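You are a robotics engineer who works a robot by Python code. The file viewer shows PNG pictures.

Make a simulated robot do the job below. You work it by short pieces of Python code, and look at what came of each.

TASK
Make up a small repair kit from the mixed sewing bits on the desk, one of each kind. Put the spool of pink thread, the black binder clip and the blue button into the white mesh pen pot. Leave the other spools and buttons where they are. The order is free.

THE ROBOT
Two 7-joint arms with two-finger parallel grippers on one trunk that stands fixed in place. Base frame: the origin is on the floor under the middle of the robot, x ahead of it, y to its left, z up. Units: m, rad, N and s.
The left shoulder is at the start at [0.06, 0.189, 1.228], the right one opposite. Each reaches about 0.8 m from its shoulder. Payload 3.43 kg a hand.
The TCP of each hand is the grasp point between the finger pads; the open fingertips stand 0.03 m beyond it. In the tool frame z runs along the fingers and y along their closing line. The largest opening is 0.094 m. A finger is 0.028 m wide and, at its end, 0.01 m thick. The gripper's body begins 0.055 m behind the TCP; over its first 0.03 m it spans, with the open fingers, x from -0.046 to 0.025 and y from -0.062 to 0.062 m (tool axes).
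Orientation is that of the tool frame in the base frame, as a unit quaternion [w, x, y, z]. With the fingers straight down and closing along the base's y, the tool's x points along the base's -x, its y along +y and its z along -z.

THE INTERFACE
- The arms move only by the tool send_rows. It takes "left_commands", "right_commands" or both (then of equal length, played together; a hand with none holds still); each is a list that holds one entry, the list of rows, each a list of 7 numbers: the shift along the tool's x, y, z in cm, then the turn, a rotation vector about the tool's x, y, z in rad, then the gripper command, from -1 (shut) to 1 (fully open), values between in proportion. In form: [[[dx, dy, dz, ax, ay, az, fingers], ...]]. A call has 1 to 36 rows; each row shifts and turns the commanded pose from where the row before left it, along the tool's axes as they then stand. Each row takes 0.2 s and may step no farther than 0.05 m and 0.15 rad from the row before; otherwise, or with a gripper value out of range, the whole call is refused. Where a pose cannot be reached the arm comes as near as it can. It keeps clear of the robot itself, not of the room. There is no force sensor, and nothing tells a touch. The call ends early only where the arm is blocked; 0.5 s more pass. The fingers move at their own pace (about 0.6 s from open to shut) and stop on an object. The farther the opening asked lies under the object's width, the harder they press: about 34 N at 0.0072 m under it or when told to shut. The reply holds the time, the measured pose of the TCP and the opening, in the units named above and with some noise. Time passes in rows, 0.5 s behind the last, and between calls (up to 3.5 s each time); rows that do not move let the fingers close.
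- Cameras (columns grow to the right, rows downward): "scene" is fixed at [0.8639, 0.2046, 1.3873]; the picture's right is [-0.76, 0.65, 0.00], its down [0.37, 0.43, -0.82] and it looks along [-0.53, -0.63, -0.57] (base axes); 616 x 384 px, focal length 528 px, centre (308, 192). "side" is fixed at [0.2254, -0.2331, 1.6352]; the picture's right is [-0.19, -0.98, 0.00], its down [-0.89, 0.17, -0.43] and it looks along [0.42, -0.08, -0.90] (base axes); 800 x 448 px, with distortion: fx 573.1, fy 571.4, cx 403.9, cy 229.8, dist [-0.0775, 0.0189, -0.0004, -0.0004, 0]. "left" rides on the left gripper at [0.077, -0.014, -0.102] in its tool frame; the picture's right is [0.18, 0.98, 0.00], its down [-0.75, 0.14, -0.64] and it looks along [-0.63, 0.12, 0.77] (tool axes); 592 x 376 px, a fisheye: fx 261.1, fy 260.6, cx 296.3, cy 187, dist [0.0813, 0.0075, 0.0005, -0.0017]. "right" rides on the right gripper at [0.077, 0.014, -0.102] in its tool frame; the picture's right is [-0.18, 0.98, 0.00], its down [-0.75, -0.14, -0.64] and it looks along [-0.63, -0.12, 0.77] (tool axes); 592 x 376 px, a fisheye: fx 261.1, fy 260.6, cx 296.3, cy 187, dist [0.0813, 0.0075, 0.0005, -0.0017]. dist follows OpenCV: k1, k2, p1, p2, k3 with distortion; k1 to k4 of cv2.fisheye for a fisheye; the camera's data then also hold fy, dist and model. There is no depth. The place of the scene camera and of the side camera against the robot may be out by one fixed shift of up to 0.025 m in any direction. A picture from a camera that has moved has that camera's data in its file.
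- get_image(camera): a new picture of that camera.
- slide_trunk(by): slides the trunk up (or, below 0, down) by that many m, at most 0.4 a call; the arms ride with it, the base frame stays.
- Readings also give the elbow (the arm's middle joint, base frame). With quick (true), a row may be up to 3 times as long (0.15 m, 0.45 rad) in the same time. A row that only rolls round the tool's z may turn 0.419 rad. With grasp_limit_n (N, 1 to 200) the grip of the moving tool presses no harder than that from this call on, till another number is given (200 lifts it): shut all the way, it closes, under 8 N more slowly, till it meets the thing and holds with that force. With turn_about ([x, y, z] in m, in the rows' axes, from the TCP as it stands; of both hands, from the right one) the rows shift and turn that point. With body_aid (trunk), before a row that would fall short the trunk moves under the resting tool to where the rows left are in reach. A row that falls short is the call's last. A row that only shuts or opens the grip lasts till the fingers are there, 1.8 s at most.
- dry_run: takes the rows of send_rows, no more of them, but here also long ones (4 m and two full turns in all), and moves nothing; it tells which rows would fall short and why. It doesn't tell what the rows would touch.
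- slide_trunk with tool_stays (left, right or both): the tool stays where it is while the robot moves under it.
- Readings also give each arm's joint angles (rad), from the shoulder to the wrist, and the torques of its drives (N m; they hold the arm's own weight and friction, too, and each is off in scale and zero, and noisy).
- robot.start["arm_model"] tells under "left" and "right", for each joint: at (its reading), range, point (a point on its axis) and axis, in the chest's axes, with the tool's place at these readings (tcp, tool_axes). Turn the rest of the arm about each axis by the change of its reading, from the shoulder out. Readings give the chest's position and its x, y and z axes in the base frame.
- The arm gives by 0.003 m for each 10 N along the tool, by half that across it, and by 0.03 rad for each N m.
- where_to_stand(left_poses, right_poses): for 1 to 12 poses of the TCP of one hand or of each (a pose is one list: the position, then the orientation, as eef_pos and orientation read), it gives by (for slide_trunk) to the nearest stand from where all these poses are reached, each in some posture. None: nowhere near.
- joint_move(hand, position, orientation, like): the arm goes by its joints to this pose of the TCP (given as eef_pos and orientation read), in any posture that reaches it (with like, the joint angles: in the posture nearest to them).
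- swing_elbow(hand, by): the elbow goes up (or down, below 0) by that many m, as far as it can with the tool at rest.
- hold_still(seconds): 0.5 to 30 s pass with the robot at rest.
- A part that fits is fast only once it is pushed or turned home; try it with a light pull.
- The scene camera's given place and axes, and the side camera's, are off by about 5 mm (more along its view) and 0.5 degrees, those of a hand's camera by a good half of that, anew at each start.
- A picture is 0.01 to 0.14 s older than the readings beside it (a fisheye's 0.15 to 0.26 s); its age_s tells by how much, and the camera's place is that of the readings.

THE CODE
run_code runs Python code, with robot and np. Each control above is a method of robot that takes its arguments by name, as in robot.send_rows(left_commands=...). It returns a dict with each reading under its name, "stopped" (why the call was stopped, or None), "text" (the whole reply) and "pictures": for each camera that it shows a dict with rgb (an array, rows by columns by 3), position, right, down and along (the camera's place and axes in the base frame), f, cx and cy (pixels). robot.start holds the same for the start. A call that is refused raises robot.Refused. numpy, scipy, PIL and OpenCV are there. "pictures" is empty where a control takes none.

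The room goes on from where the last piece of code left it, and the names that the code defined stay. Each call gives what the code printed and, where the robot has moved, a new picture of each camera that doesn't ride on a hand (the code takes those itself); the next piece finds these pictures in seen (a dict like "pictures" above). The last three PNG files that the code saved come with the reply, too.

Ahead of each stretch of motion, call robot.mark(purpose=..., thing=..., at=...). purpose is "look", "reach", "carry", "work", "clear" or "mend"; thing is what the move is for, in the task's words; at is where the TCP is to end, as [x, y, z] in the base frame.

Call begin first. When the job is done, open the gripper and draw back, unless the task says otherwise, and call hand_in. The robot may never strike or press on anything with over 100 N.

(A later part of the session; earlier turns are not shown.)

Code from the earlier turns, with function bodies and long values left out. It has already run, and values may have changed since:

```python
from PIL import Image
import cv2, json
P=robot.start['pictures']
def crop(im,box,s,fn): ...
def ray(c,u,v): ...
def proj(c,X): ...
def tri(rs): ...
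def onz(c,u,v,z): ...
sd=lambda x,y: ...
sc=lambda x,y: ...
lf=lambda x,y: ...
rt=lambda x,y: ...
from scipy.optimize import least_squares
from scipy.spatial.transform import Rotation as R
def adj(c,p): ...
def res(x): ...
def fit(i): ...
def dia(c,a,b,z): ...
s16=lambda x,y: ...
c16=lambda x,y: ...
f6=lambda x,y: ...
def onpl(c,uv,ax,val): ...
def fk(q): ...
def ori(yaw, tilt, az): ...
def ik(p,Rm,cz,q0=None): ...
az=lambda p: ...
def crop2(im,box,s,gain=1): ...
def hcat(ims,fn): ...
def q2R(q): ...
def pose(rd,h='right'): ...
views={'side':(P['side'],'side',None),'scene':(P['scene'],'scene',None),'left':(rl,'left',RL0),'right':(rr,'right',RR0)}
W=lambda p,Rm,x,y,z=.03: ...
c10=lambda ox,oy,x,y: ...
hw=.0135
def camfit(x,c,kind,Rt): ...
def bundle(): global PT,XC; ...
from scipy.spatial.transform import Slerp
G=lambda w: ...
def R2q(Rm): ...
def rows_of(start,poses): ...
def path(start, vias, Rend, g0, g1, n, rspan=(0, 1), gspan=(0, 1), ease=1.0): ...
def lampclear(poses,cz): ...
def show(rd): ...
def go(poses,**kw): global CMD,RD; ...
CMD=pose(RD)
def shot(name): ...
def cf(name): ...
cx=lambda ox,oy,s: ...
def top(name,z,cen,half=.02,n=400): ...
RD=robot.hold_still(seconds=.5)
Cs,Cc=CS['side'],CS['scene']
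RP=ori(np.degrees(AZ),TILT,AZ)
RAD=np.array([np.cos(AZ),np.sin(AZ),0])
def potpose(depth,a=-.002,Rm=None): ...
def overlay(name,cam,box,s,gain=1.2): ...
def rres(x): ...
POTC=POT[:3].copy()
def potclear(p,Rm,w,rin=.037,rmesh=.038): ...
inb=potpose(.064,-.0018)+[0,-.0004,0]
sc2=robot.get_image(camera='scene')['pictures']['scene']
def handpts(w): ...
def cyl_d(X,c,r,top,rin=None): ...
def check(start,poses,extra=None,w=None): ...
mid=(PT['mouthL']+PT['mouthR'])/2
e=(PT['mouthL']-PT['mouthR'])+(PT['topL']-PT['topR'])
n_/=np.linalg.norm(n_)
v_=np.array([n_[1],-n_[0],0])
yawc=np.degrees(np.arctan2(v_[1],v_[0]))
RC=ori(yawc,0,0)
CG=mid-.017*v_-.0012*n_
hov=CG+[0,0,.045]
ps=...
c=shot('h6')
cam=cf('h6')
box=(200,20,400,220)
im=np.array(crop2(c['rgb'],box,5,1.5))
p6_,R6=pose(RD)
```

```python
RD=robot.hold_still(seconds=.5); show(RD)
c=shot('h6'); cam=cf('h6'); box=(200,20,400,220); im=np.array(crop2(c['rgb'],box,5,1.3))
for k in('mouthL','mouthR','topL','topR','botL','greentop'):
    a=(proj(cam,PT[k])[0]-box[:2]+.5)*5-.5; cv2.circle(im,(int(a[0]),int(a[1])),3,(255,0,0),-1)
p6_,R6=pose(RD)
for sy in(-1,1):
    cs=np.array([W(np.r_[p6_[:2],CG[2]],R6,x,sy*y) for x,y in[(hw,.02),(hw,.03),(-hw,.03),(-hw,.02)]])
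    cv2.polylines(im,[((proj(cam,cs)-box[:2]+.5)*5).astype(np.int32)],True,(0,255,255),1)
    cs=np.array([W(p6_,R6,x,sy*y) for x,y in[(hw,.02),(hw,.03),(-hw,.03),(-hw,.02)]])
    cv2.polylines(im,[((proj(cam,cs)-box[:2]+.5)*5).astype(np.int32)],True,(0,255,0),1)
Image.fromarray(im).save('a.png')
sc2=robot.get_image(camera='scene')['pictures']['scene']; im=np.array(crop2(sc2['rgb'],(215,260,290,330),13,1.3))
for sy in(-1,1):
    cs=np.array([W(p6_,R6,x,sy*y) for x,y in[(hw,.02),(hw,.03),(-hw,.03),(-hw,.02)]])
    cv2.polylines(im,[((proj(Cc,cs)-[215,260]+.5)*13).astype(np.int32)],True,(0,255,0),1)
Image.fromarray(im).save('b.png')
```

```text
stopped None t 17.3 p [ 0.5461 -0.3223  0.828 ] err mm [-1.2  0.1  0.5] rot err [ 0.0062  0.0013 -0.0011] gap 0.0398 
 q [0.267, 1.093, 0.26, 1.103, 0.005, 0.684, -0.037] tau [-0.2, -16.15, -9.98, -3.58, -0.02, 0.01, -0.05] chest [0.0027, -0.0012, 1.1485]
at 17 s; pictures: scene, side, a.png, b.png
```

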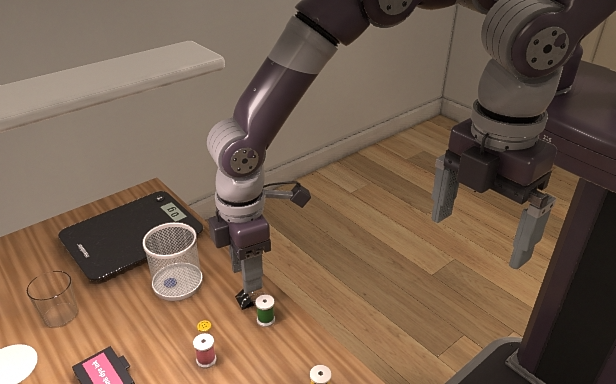

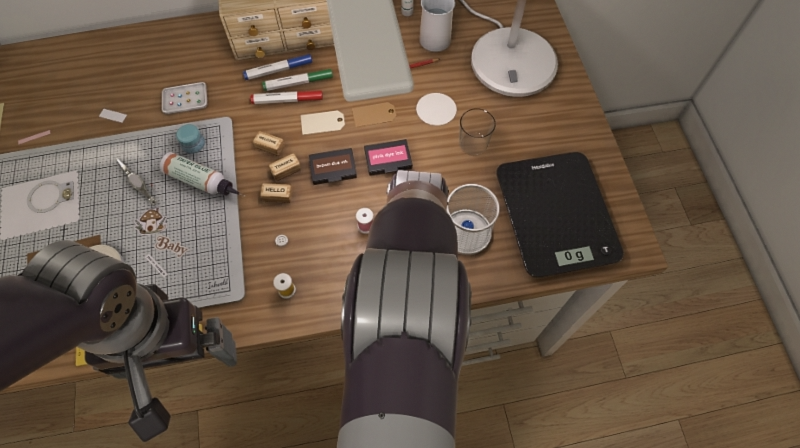

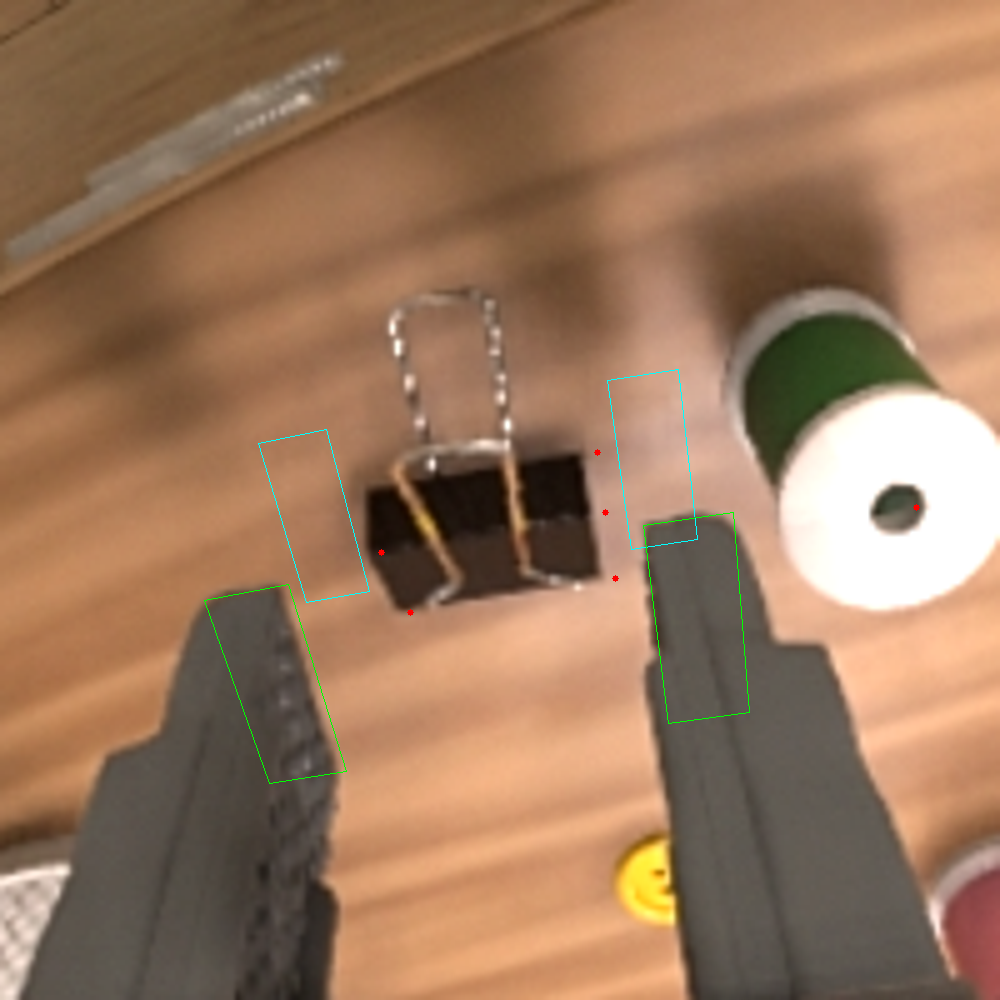

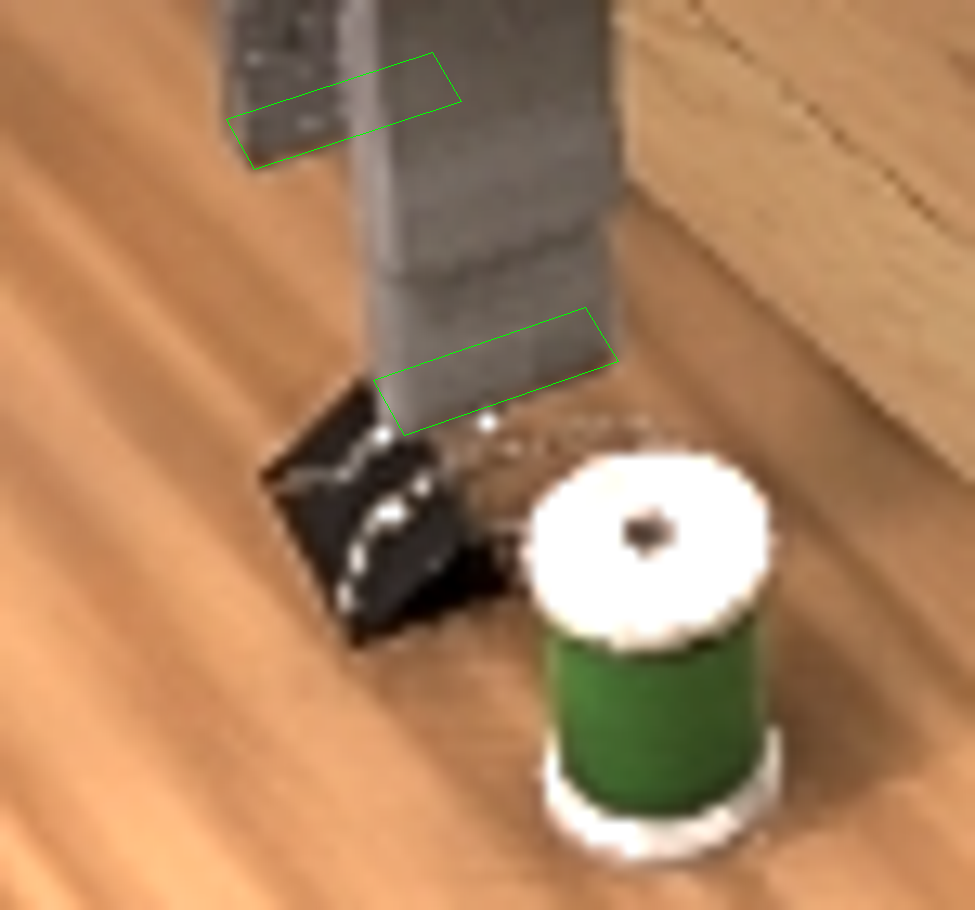

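```python
e5=cx(200,20,5)
loc=lambda X:(1000*np.array([(X-p6_)@v_,(X-p6_)@n_,X[2]-p6_[2]])).round(1)
for n,uv,z in[('green',(898,508),.7925),('green edge',(780,525),.7925),('mouthL',(600,577),.7524),('mouthR',(395,612),.7524),('botL',(582,451),.7522),('topR',(366,552),.764),('botR',(366,491),.7522),('tip+',(646,523),p6_[2]-.03),('tip-',(277,585),p6_[2]-.03),('tip- far',(333,775),p6_[2]-.03),('step+',(826,645),p6_[2]-.002),('step-',(105,757),p6_[2]-.002)]:
    print(n,loc(onz(cam,*e5(*uv),z)))
```

```text
green [ -8.2  50.1 -35.5]
green edge [ -8.1  36.2 -35.5]
mouthL [ 17.5  15.  -75.6]
mouthR [ 17.7 -16.8 -75.6]
botL [ -3.3  15.3 -75.8]
topR [  1.  -16.6 -64. ]
botR [ -2.9 -16.5 -75.8]
tip+ [-13.7  20.6 -30. ]
tip- [-13.8 -21.  -30. ]
tip- far [ 13.6 -21.5 -30. ]
step+ [-12.9  34.2  -2. ]
step- [-13.2 -35.4  -2. ]
at 17 s; pictures: none, as the robot has not moved
```

```python
CG2=CG-.0017*n_+.0005*v_
robot.mark(purpose='reach',thing='black binder clip',at=[float(a) for a in CG2])
ps=path(CMD,[CG2+[0,0,.03],CG2],RC,G(.040),G(.040),6)
go(ps)
c=shot('tmp'); crop2(c['rgb'],(190,60,430,250),5,1.3).save('a.png')
go([(CG2+.0008*n_,RC,-1),(CG2+.0008*n_,RC,-1)],grasp_limit_n=10)
c=shot('h7'); crop2(c['rgb'],(190,60,430,250),5,1.3).save('b.png'); del views['tmp']
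```

```text
stopped None t 18.8 p [ 0.548  -0.3216  0.7824] err mm [ 0.6  2.6 -0.1] rot err [ 0.0018 -0.0022 -0.0011] gap 0.0398 
 q [0.267, 1.222, 0.257, 1.012, 0.002, 0.648, -0.033] tau [0.11, -16.66, -9.6, -3.25, 0.0, -0.03, -0.09] chest [0.0029, -0.0012, 1.1485]
stopped None t 20.8 p [ 0.5477 -0.3214  0.7829] err mm [0.2 2.  0.4] rot err [-0.0007 -0.006   0.0009] gap 0.0317 
 q [0.267, 1.216, 0.258, 1.018, -0.002, 0.642, -0.031] tau [-0.27, -15.47, -9.33, -3.32, 0.0, 0.04, -0.05] chest [0.0026, -0.0012, 1.1485]
at 21 s; pictures: scene, side, a.png, b.png
```

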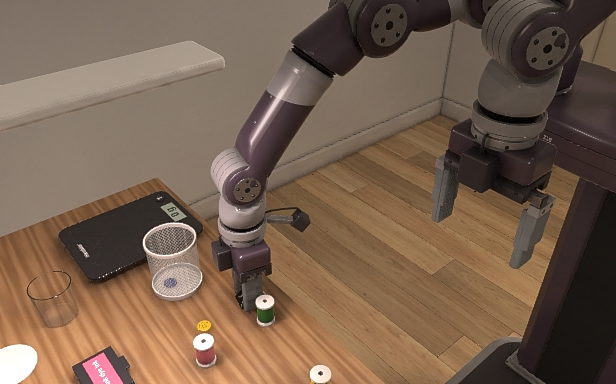

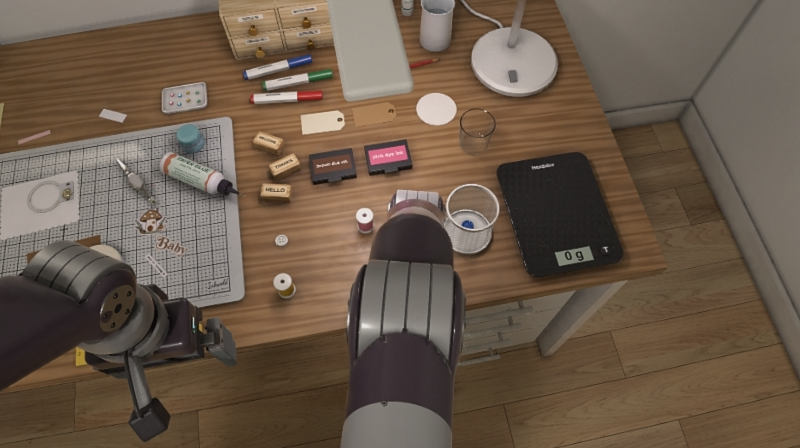

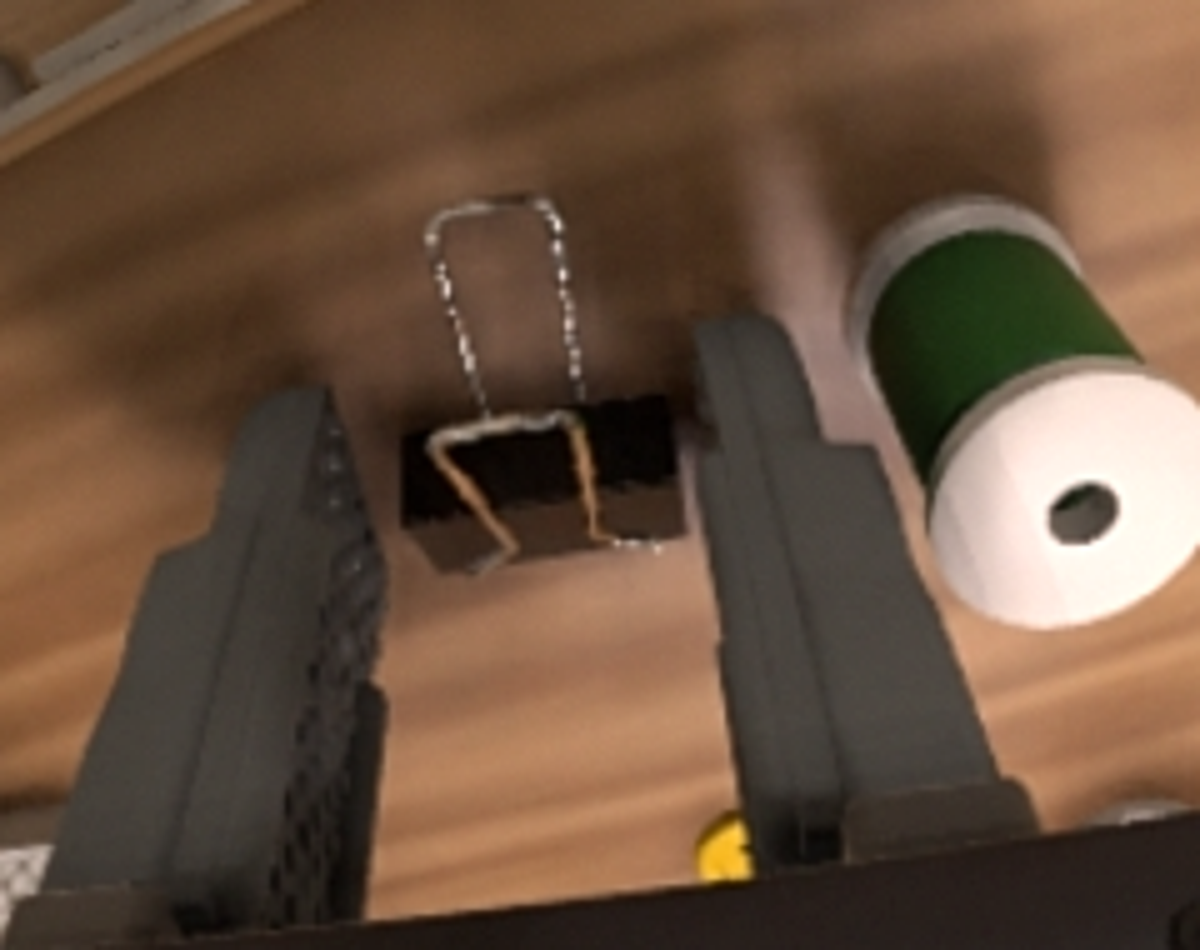

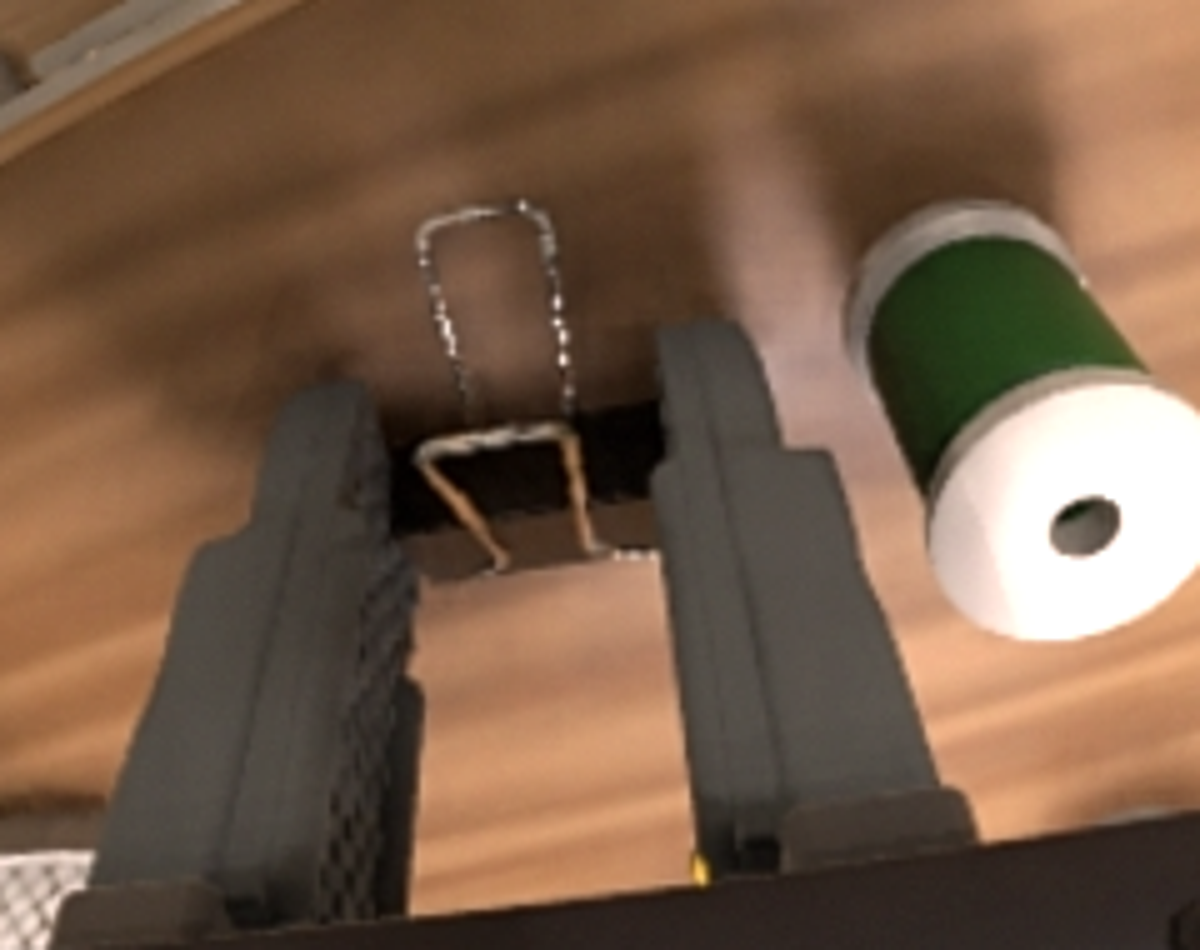

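```python
clip=np.array([[x,y,z] for x,y,z in[(.029,.007,.032),(.029,-.007,.032),(.02,.008,.002),(.02,-.008,.002),(-.018,.016,.032),(-.018,-.016,.032),(.004,.016,.032),(.004,-.016,.032)]])
A=-.0008
lat=np.array([-RAD[1],RAD[0],0])
end=potpose(.016,A)-.0006*lat
ps=path(CMD,[CMD[0]+[0,-.001,.04],(.556,-.338,.875),(.582,-.385,.908),potpose(-.022,A)+[-.001,.002,0],potpose(-.004,A)-.0006*lat,end],RP,-1,-1,14,rspan=(.2,.78),ease=1)
check(CMD,ps,clip,.0317); print(lampclear(ps,1.148)); print(robot.dry_run(right_commands=[rows_of(CMD,ps)])['text'])
```

```text
[0.548, -0.323, 0.786] 10.3 8.3
[0.548, -0.324, 0.796] 10.3 8.3
[0.548, -0.324, 0.811] 12.8 11.3
[0.548, -0.325, 0.831] 25.9 14.0
[0.551, -0.33, 0.854] 45.2 21.1
[0.556, -0.338, 0.875] 40.0 41.9
[0.565, -0.354, 0.894] 28.3 64.4
[0.577, -0.376, 0.906] 25.5 88.6
[0.589, -0.398, 0.907] 27.6 112.1
[0.602, -0.418, 0.902] 17.6 130.0
[0.607, -0.426, 0.89] 7.6 142.7
[0.61, -0.428, 0.874] 6.1 140.5
[0.612, -0.428, 0.864] 7.0 138.7
[0.612, -0.428, 0.861] 6.8 138.0
(np.float64(0.078), np.float64(0.0))
every row is in reach
at 21 s; pictures: scene, side
```

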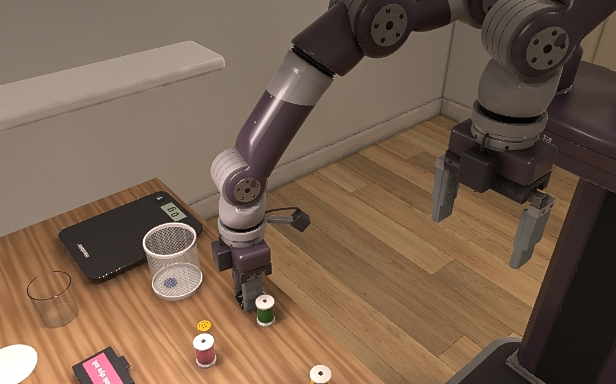

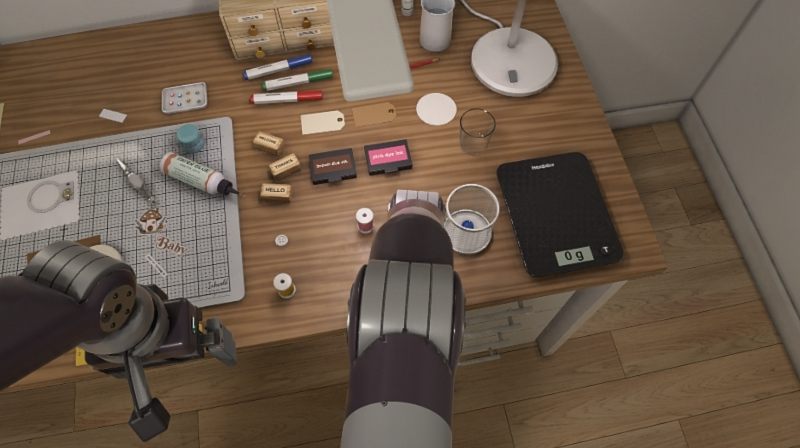

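```python
ps=path(CMD,[CMD[0]+[0,-.001,.04],(.556,-.338,.875),(.582,-.386,.910),potpose(-.028,A)+[0,.0005,0],potpose(-.006,A+.001)-.0006*lat,end],RP,-1,-1,14,rspan=(.2,.75),ease=1)
robot.mark(purpose='carry',thing='black binder clip',at=[float(a) for a in potpose(.05,A)])
go(ps+[ps[-1]])
c=shot('h8'); overlay('h8',cf('h8'),(190,70,410,270),5,1.3).save('a.png')
sc2=robot.get_image(camera='scene')['pictures']['scene']; crop2(sc2['rgb'],(120,180,230,310),8).save('b.png')
```

```text
stopped None t 24.6 p [ 0.6121 -0.4269  0.8596] err mm [-0.4  1.5 -0.9] rot err [-0.0015 -0.002  -0.002 ] gap 0.0317 
 q [0.407, 1.292, 0.103, 0.773, -0.002, 0.778, 0.002] tau [0.05, -17.69, -11.03, -4.72, 0.03, -0.18, -0.05] chest [0.0028, -0.0015, 1.1485]
at 25 s; pictures: scene, side, a.png, b.png
```

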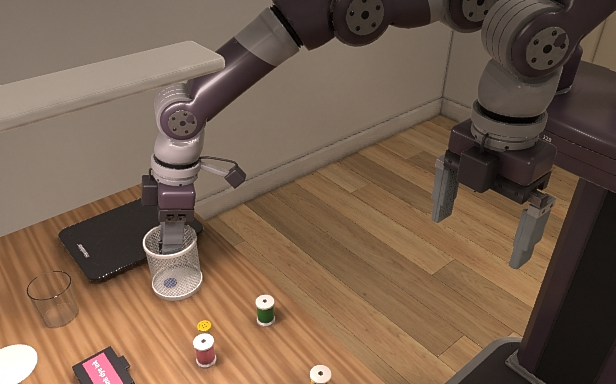

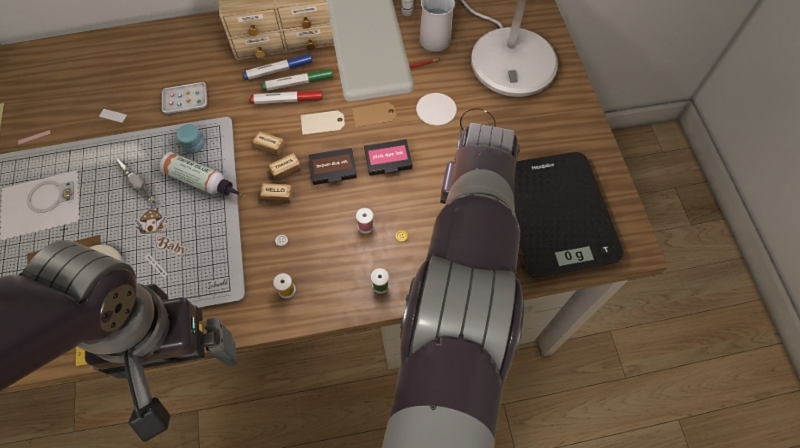

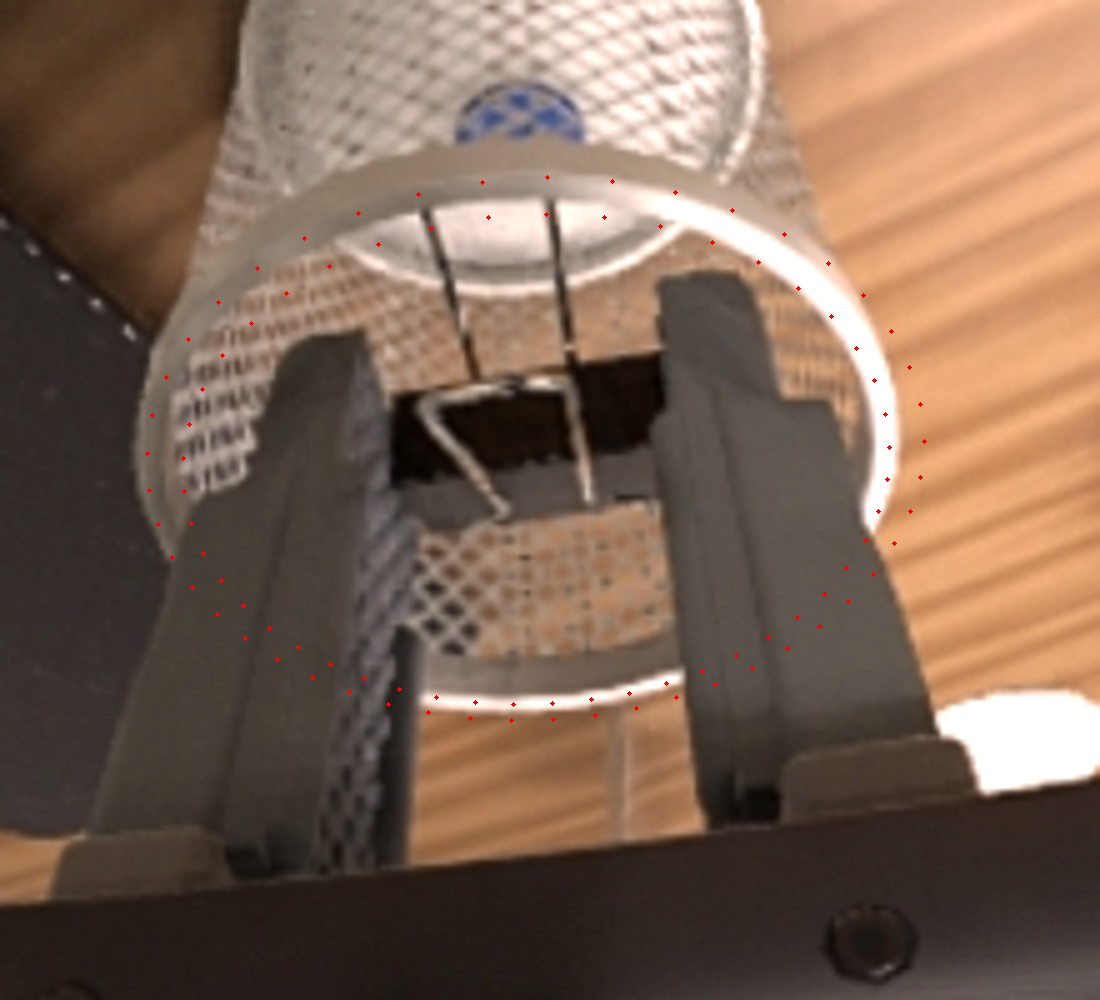

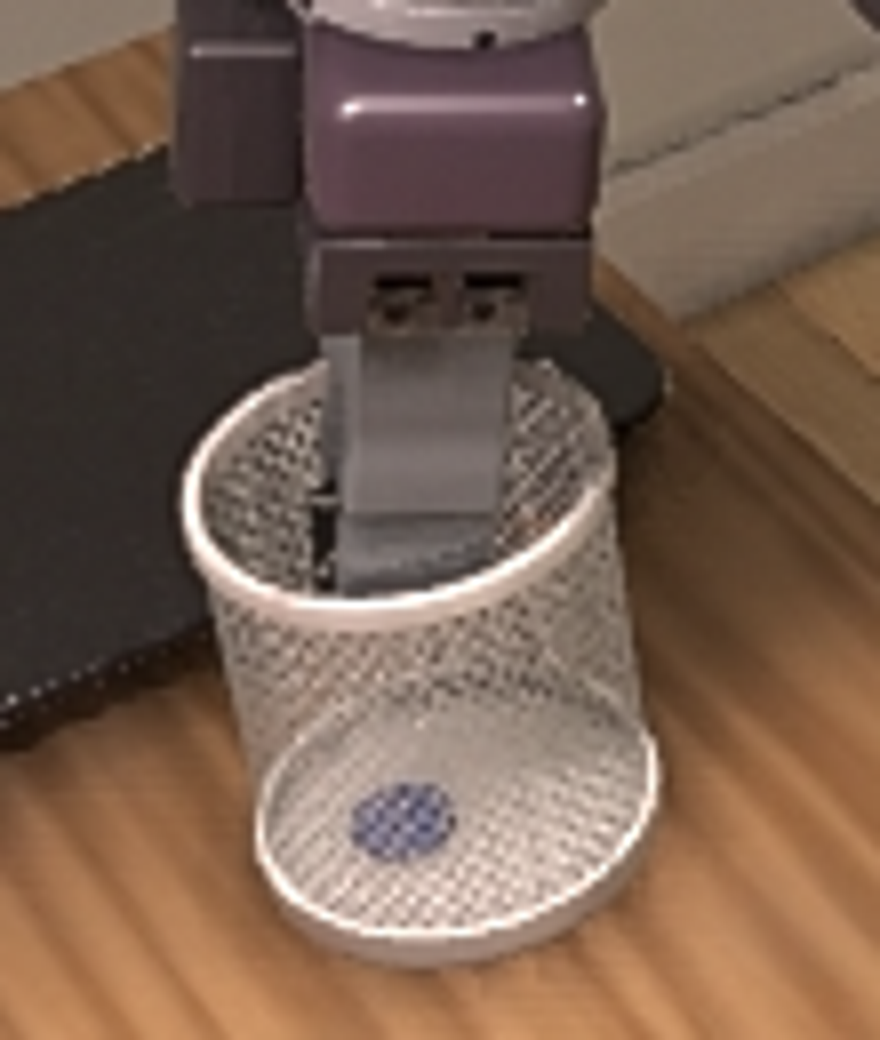

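```python
g5=cx(190,70,5); cam=cf('h8'); p8,R8=pose(RD)
inner=[(875,440),(850,345),(790,283),(690,226),(550,199),(420,208),(290,262),(200,345),(160,450),(168,520),(530,697),(864,510)]
def fitc(cam,uvs,z):
    X=np.array([onz(cam,*uv,z) for uv in uvs]); s=least_squares(lambda x:np.linalg.norm(X[:,:2]-x[:2],axis=1)-x[2],[*POTC[:2],.0375]); return s.x,(s.fun*1000).round(1)
for z in(.845,.846,.847,.848):
    x,r_=fitc(cam,[g5(*a) for a in inner],z); d=np.r_[x[:2],0]-np.r_[POTC[:2],0]; print(z,x.round(4),'rad,lat',(1000*d@RAD).round(1),(1000*d@lat).round(1),r_)
def ontool(cam,uv,p,Rm,ax,val):
    o,d=ray(cam,*uv); o=Rm.T@(o-p); d=Rm.T@d; return (1000*(o+d*(val-o[ax])/d[ax])).round(1)
for n,uv in[('step+',(828,403)),('step-',(199,500)),('mount+',(940,738)),('mount-',(88,835))]: print(n,ontool(cam,g5(*uv),p8,R8,0,.0155))
X=p8+R8[:,2]*((POTC[2]-p8[2])/R8[2,2]); print('axis at rim: rad,lat',((X-POTC)@RAD*1000).round(1),((X-POTC)@lat*1000).round(1))
```

```text
0.845 [ 0.6153 -0.4311  0.0385] rad,lat 0.3 -2.0 [-0.1  0.2 -0.2 -0.1 -0.1  0.2 -0.1 -0.2  0.   0.4 -0.3  0.2]
0.846 [ 0.6144 -0.4305  0.0381] rad,lat -0.8 -1.8 [-0.1  0.2 -0.2 -0.1 -0.1  0.2 -0.1 -0.2  0.   0.4 -0.3  0.2]
0.847 [ 0.6135 -0.43    0.0377] rad,lat -1.8 -1.7 [-0.1  0.2 -0.2 -0.1 -0.1  0.2 -0.1 -0.2  0.   0.4 -0.3  0.2]
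0.848 [ 0.6126 -0.4294  0.0373] rad,lat -2.9 -1.5 [-0.1  0.2 -0.2 -0.1 -0.1  0.2 -0.1 -0.2  0.   0.4 -0.3  0.2]
step+ [15.5 28.5 -1.2]
step- [ 15.5 -29.9  -1.1]
mount+ [ 15.5  28.6 -41.8]
mount- [ 15.5 -30.5 -41.2]
axis at rim: rad,lat -1.9 0.6
at 25 s; pictures: none, as the robot has not moved
```

```python
off=-.0021*lat; A=-.0025
inb=potpose(.056,A)+off
robot.mark(purpose='carry',thing='black binder clip',at=[float(a) for a in inb])
go(path(CMD,[potpose(.025,-.0015)+off,inb],RP,-1,-1,5))
robot.mark(purpose='clear',thing='black binder clip',at=[float(a) for a in potpose(-.018)])
go([(inb,RP,G(.0353)),(inb,RP,G(.0353))])
c=shot('h9'); overlay('h9',cf('h9'),(150,20,450,300),4).save('a.png')
sc2=robot.get_image(camera='scene')['pictures']['scene']; crop2(sc2['rgb'],(120,180,230,310),8).save('b.png')
```

```text
stopped None t 26.1 p [ 0.616  -0.4319  0.8203] err mm [-1.4  0.3 -0.2] rot err [-0.0015 -0.002  -0.002 ] gap 0.0317 
 q [0.41, 1.464, 0.047, 0.627, 0.0, 0.806, -0.002] tau [-0.22, -17.52, -11.3, -4.9, -0.03, -0.17, -0.02] chest [0.0028, -0.0015, 1.1485]
stopped None t 26.6 p [ 0.6174 -0.4315  0.8202] err mm [-0.   0.7 -0.3] rot err [-0.0011 -0.     -0.0021] gap 0.0339 
 q [0.41, 1.464, 0.049, 0.628, 0.002, 0.808, -0.002] tau [-0.32, -18.77, -11.4, -4.73, -0.03, -0.27, -0.02] chest [0.003, -0.0017, 1.1485]
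at 27 s; pictures: scene, side, a.png, b.png
```

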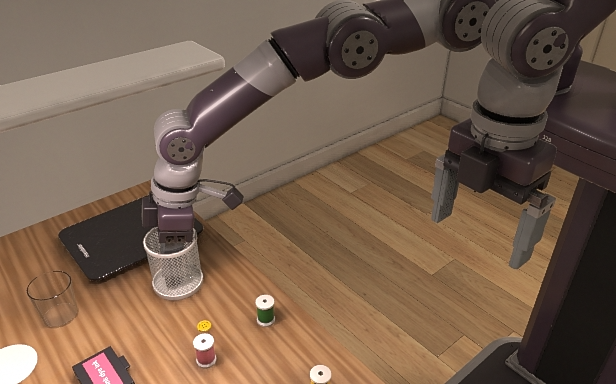

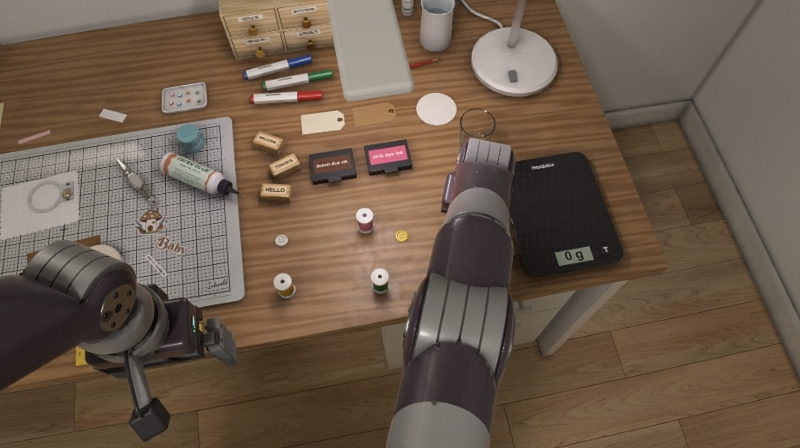

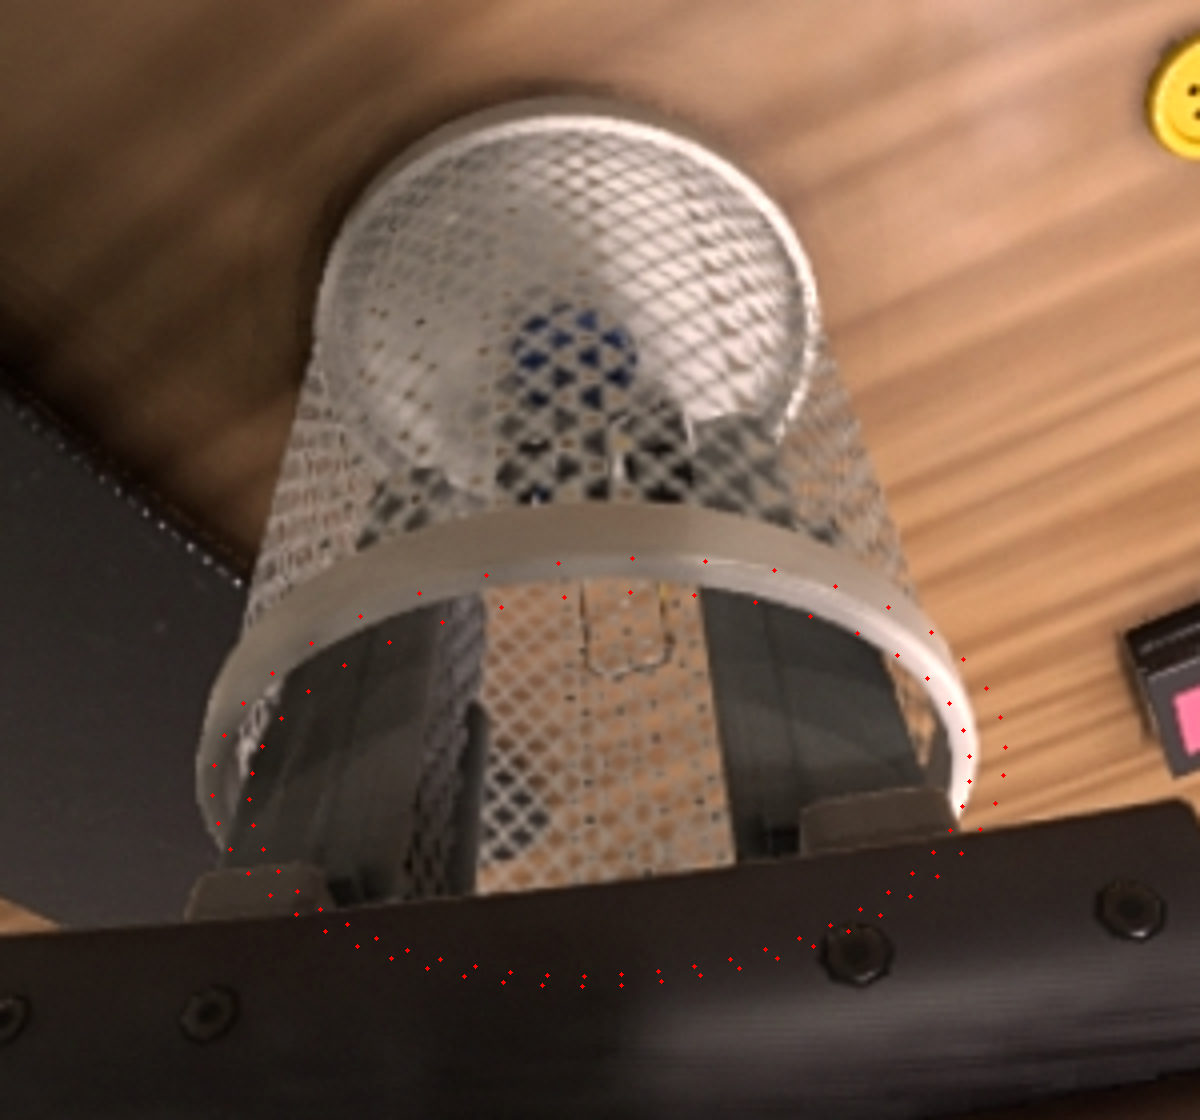

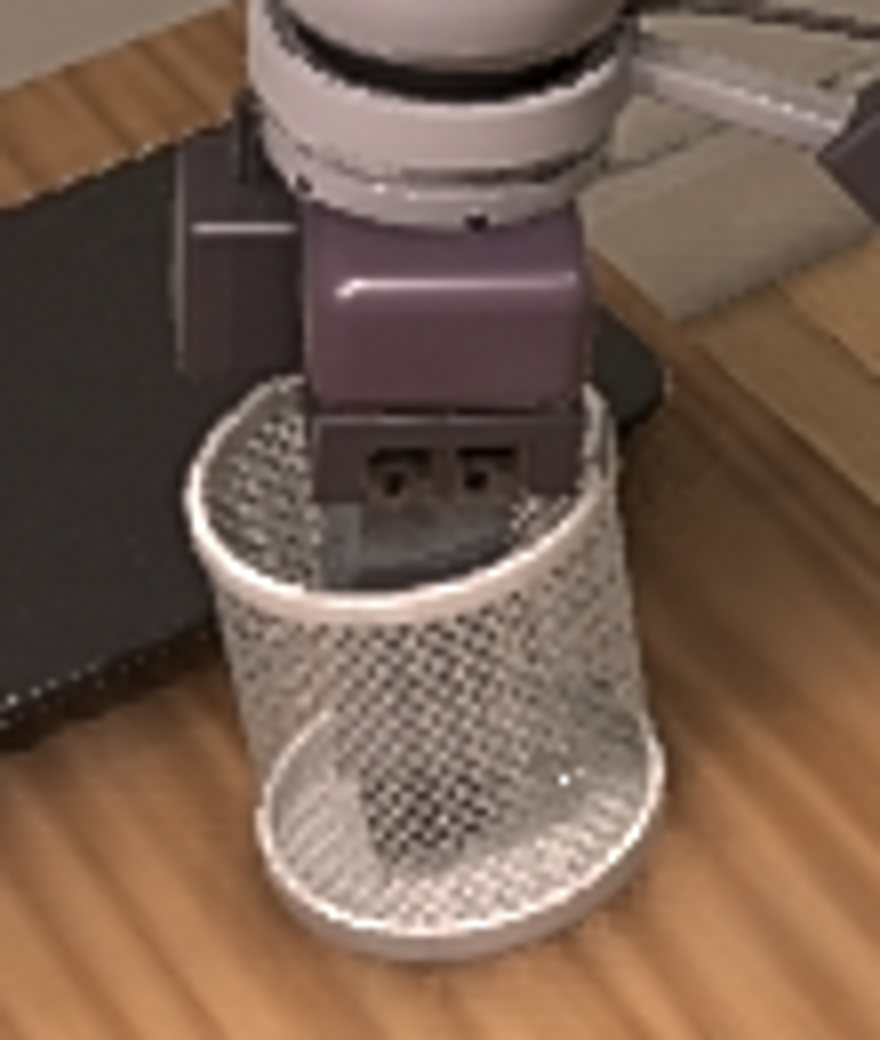

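```python
RD=robot.hold_still(seconds=.5); show(RD)
c=shot('h9'); overlay('h9',cf('h9'),(150,20,450,300),4).save('a.png')
sc2=robot.get_image(camera='scene')['pictures']['scene']; hcat([crop2(P['scene']['rgb'],(135,210,215,310),8),crop2(sc2['rgb'],(135,210,215,310),8)],'b.png')
lc=robot.get_image(camera='left')['pictures']['left']; uv=proj(lc,POTC-[0,0,.05])[0].astype(int); crop2(lc['rgb'],(max(uv[0]-50,0),uv[1]-50,max(uv[0]-50,0)+100,uv[1]+50),8,1.3).save('c.png')
```

```text
stopped None t 27.3 p [ 0.6175 -0.4315  0.8203] err mm [ 0.1  0.7 -0.2] rot err [-0.0011 -0.     -0.0021] gap 0.0339 
 q [0.41, 1.463, 0.049, 0.628, 0.0, 0.806, -0.002] tau [-0.25, -18.52, -11.71, -4.88, -0.01, -0.23, -0.04] chest [0.003, -0.0017, 1.1485]
at 27 s; pictures: scene, side, a.png, b.png, c.png
```

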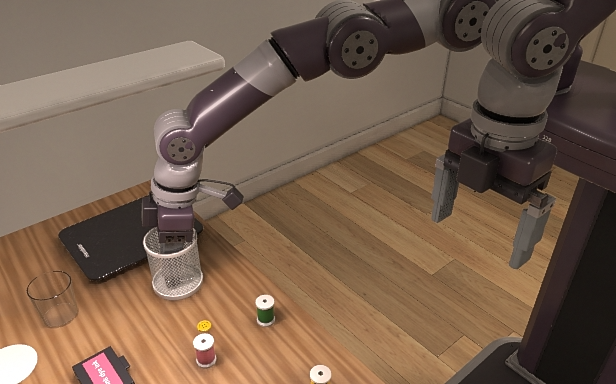

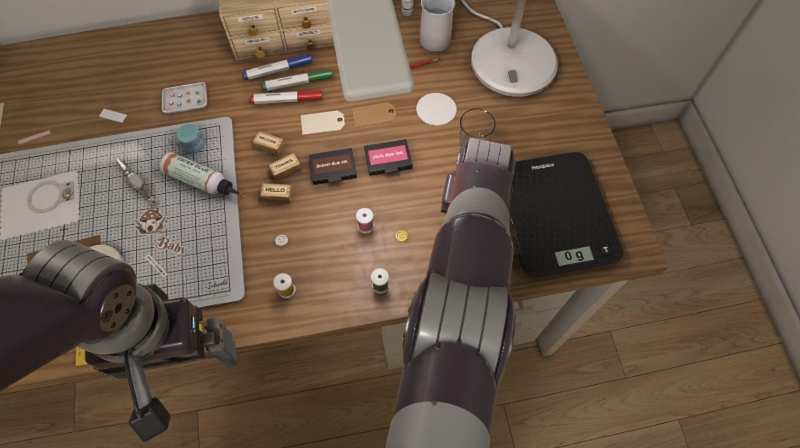

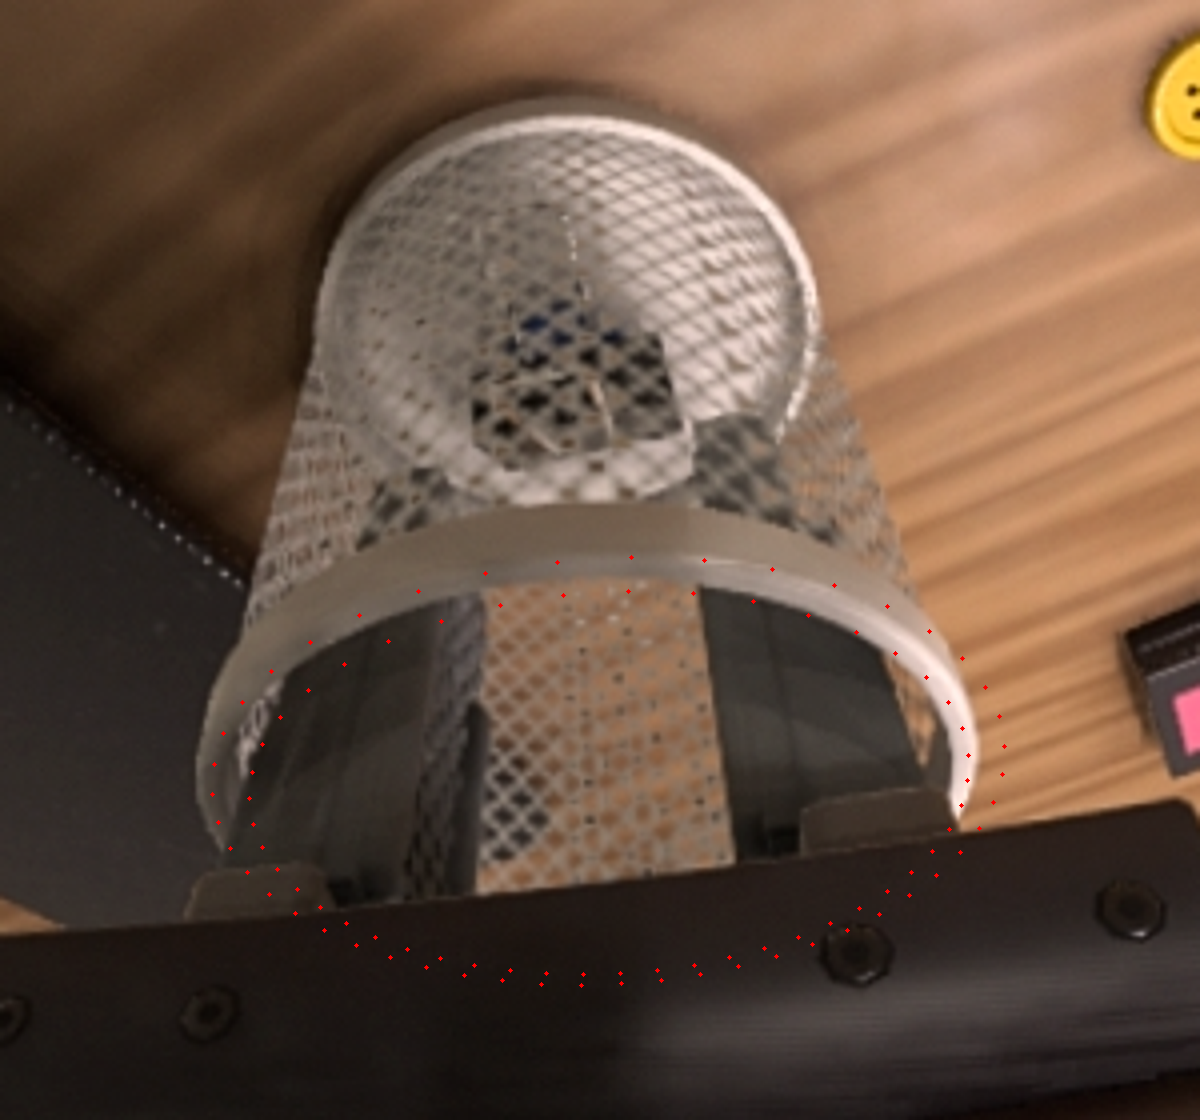

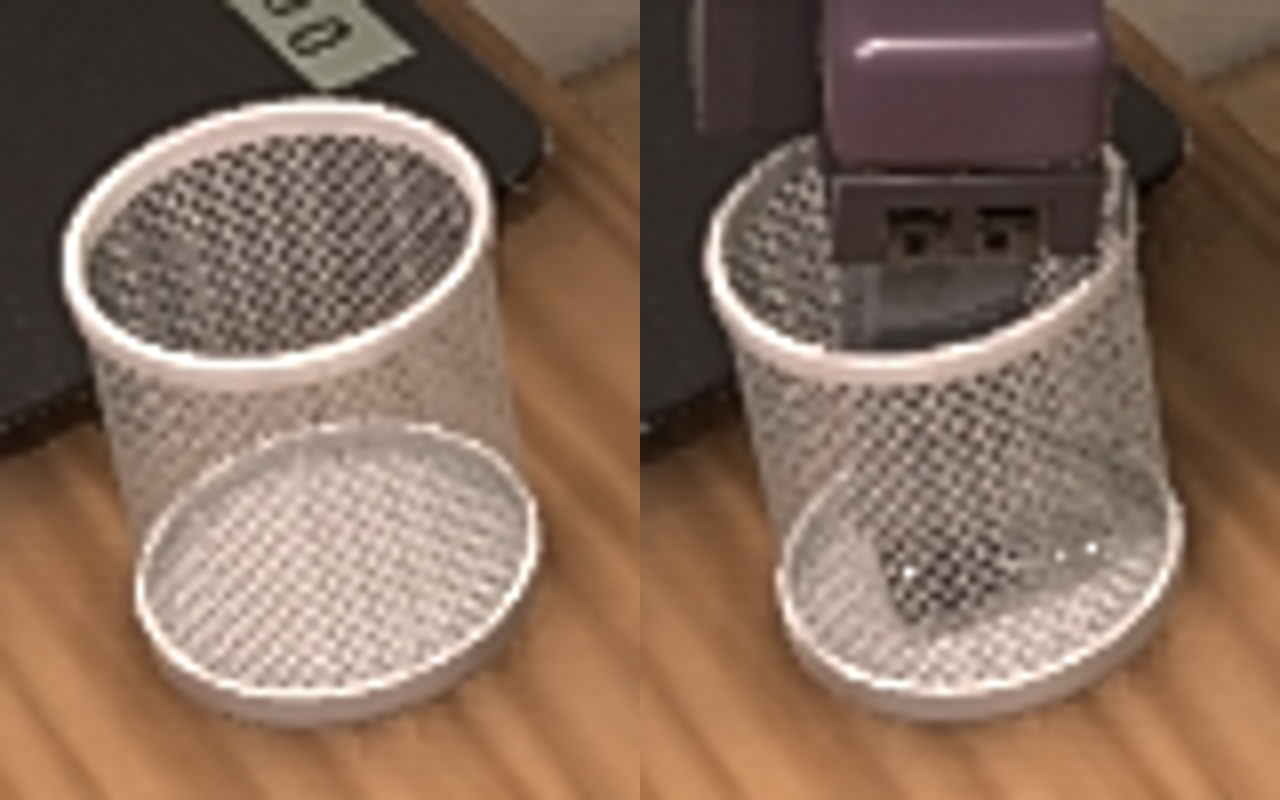

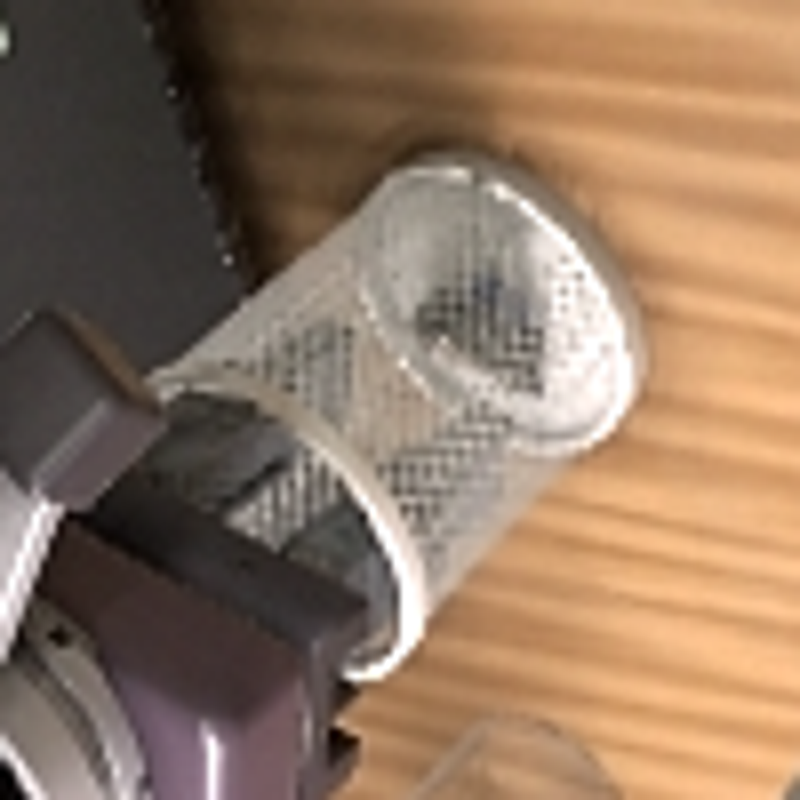

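```python
S=PT['pinktop']; AS=az(S); RS=ori(np.degrees(AS),11,AS)
grip=S+[0,-.0008,-.002]           # middle of the top flange
SG=grip-.020*RS[:,2]             # flange 10 mm up from the fingertips
print(SG,'tip',SG+.03*RS[:,2])
offl=-.0021*lat
ps=[(CMD[0],RP,G(.026))]+path(CMD,[potpose(.03,-.002)+offl,potpose(-.014,-.001)+offl,(.607,-.395,.905),(.622,-.325,.882),SG-.055*RS[:,2]+[0,-.006,0],SG-.025*RS[:,2],SG],RS,G(.026),G(.05),15,rspan=(.3,.8),gspan=(.35,.7),ease=.9)
check(CMD,ps); print(lampclear(ps,1.148)); print(robot.dry_run(right_commands=[rows_of(CMD,ps)])['text'])
print([round(1000*cyl_d(p+handpts((g+1)*.047)@Rm.T,S,.0145,.7925),1) for p,Rm,g in ps])
```

```text
[ 0.65693804 -0.26407377  0.80985982] tip [ 0.66261851 -0.26478056  0.780411  ]
[0.617, -0.432, 0.821] 1.8 122.6
[0.617, -0.432, 0.826] 1.8 123.3
[0.615, -0.431, 0.837] 1.9 127.1
[0.612, -0.43, 0.855] 1.9 134.9
[0.608, -0.429, 0.878] 7.4 140.3
[0.606, -0.423, 0.896] 8.8 144.2
[0.607, -0.394, 0.905] 19.0 130.0
[0.611, -0.367, 0.899] 20.5 109.6
[0.618, -0.34, 0.888] 17.2 90.2
[0.626, -0.313, 0.879] 21.5 81.4
[0.638, -0.285, 0.873] 47.3 81.3
[0.646, -0.269, 0.864] 72.4 84.1
[0.651, -0.264, 0.844] 81.3 79.7
[0.654, -0.264, 0.827] 73.0 77.9
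[0.656, -0.264, 0.815] 68.9 76.2
[0.657, -0.264, 0.81] 67.3 76.1
(np.float64(0.064), np.float64(0.0001))
every row is in reach
[np.float64(122.9), np.float64(126.4), np.float64(134.4), np.float64(138.4), np.float64(145.6), np.float64(148.5), np.float64(131.2), np.float64(107.1), np.float64(78.5), np.float64(58.6), np.float64(49.6), np.float64(41.5), np.float64(23.9), np.float64(11.0), np.float64(9.9), np.float64(9.7)]
at 27 s; pictures: scene, side
```

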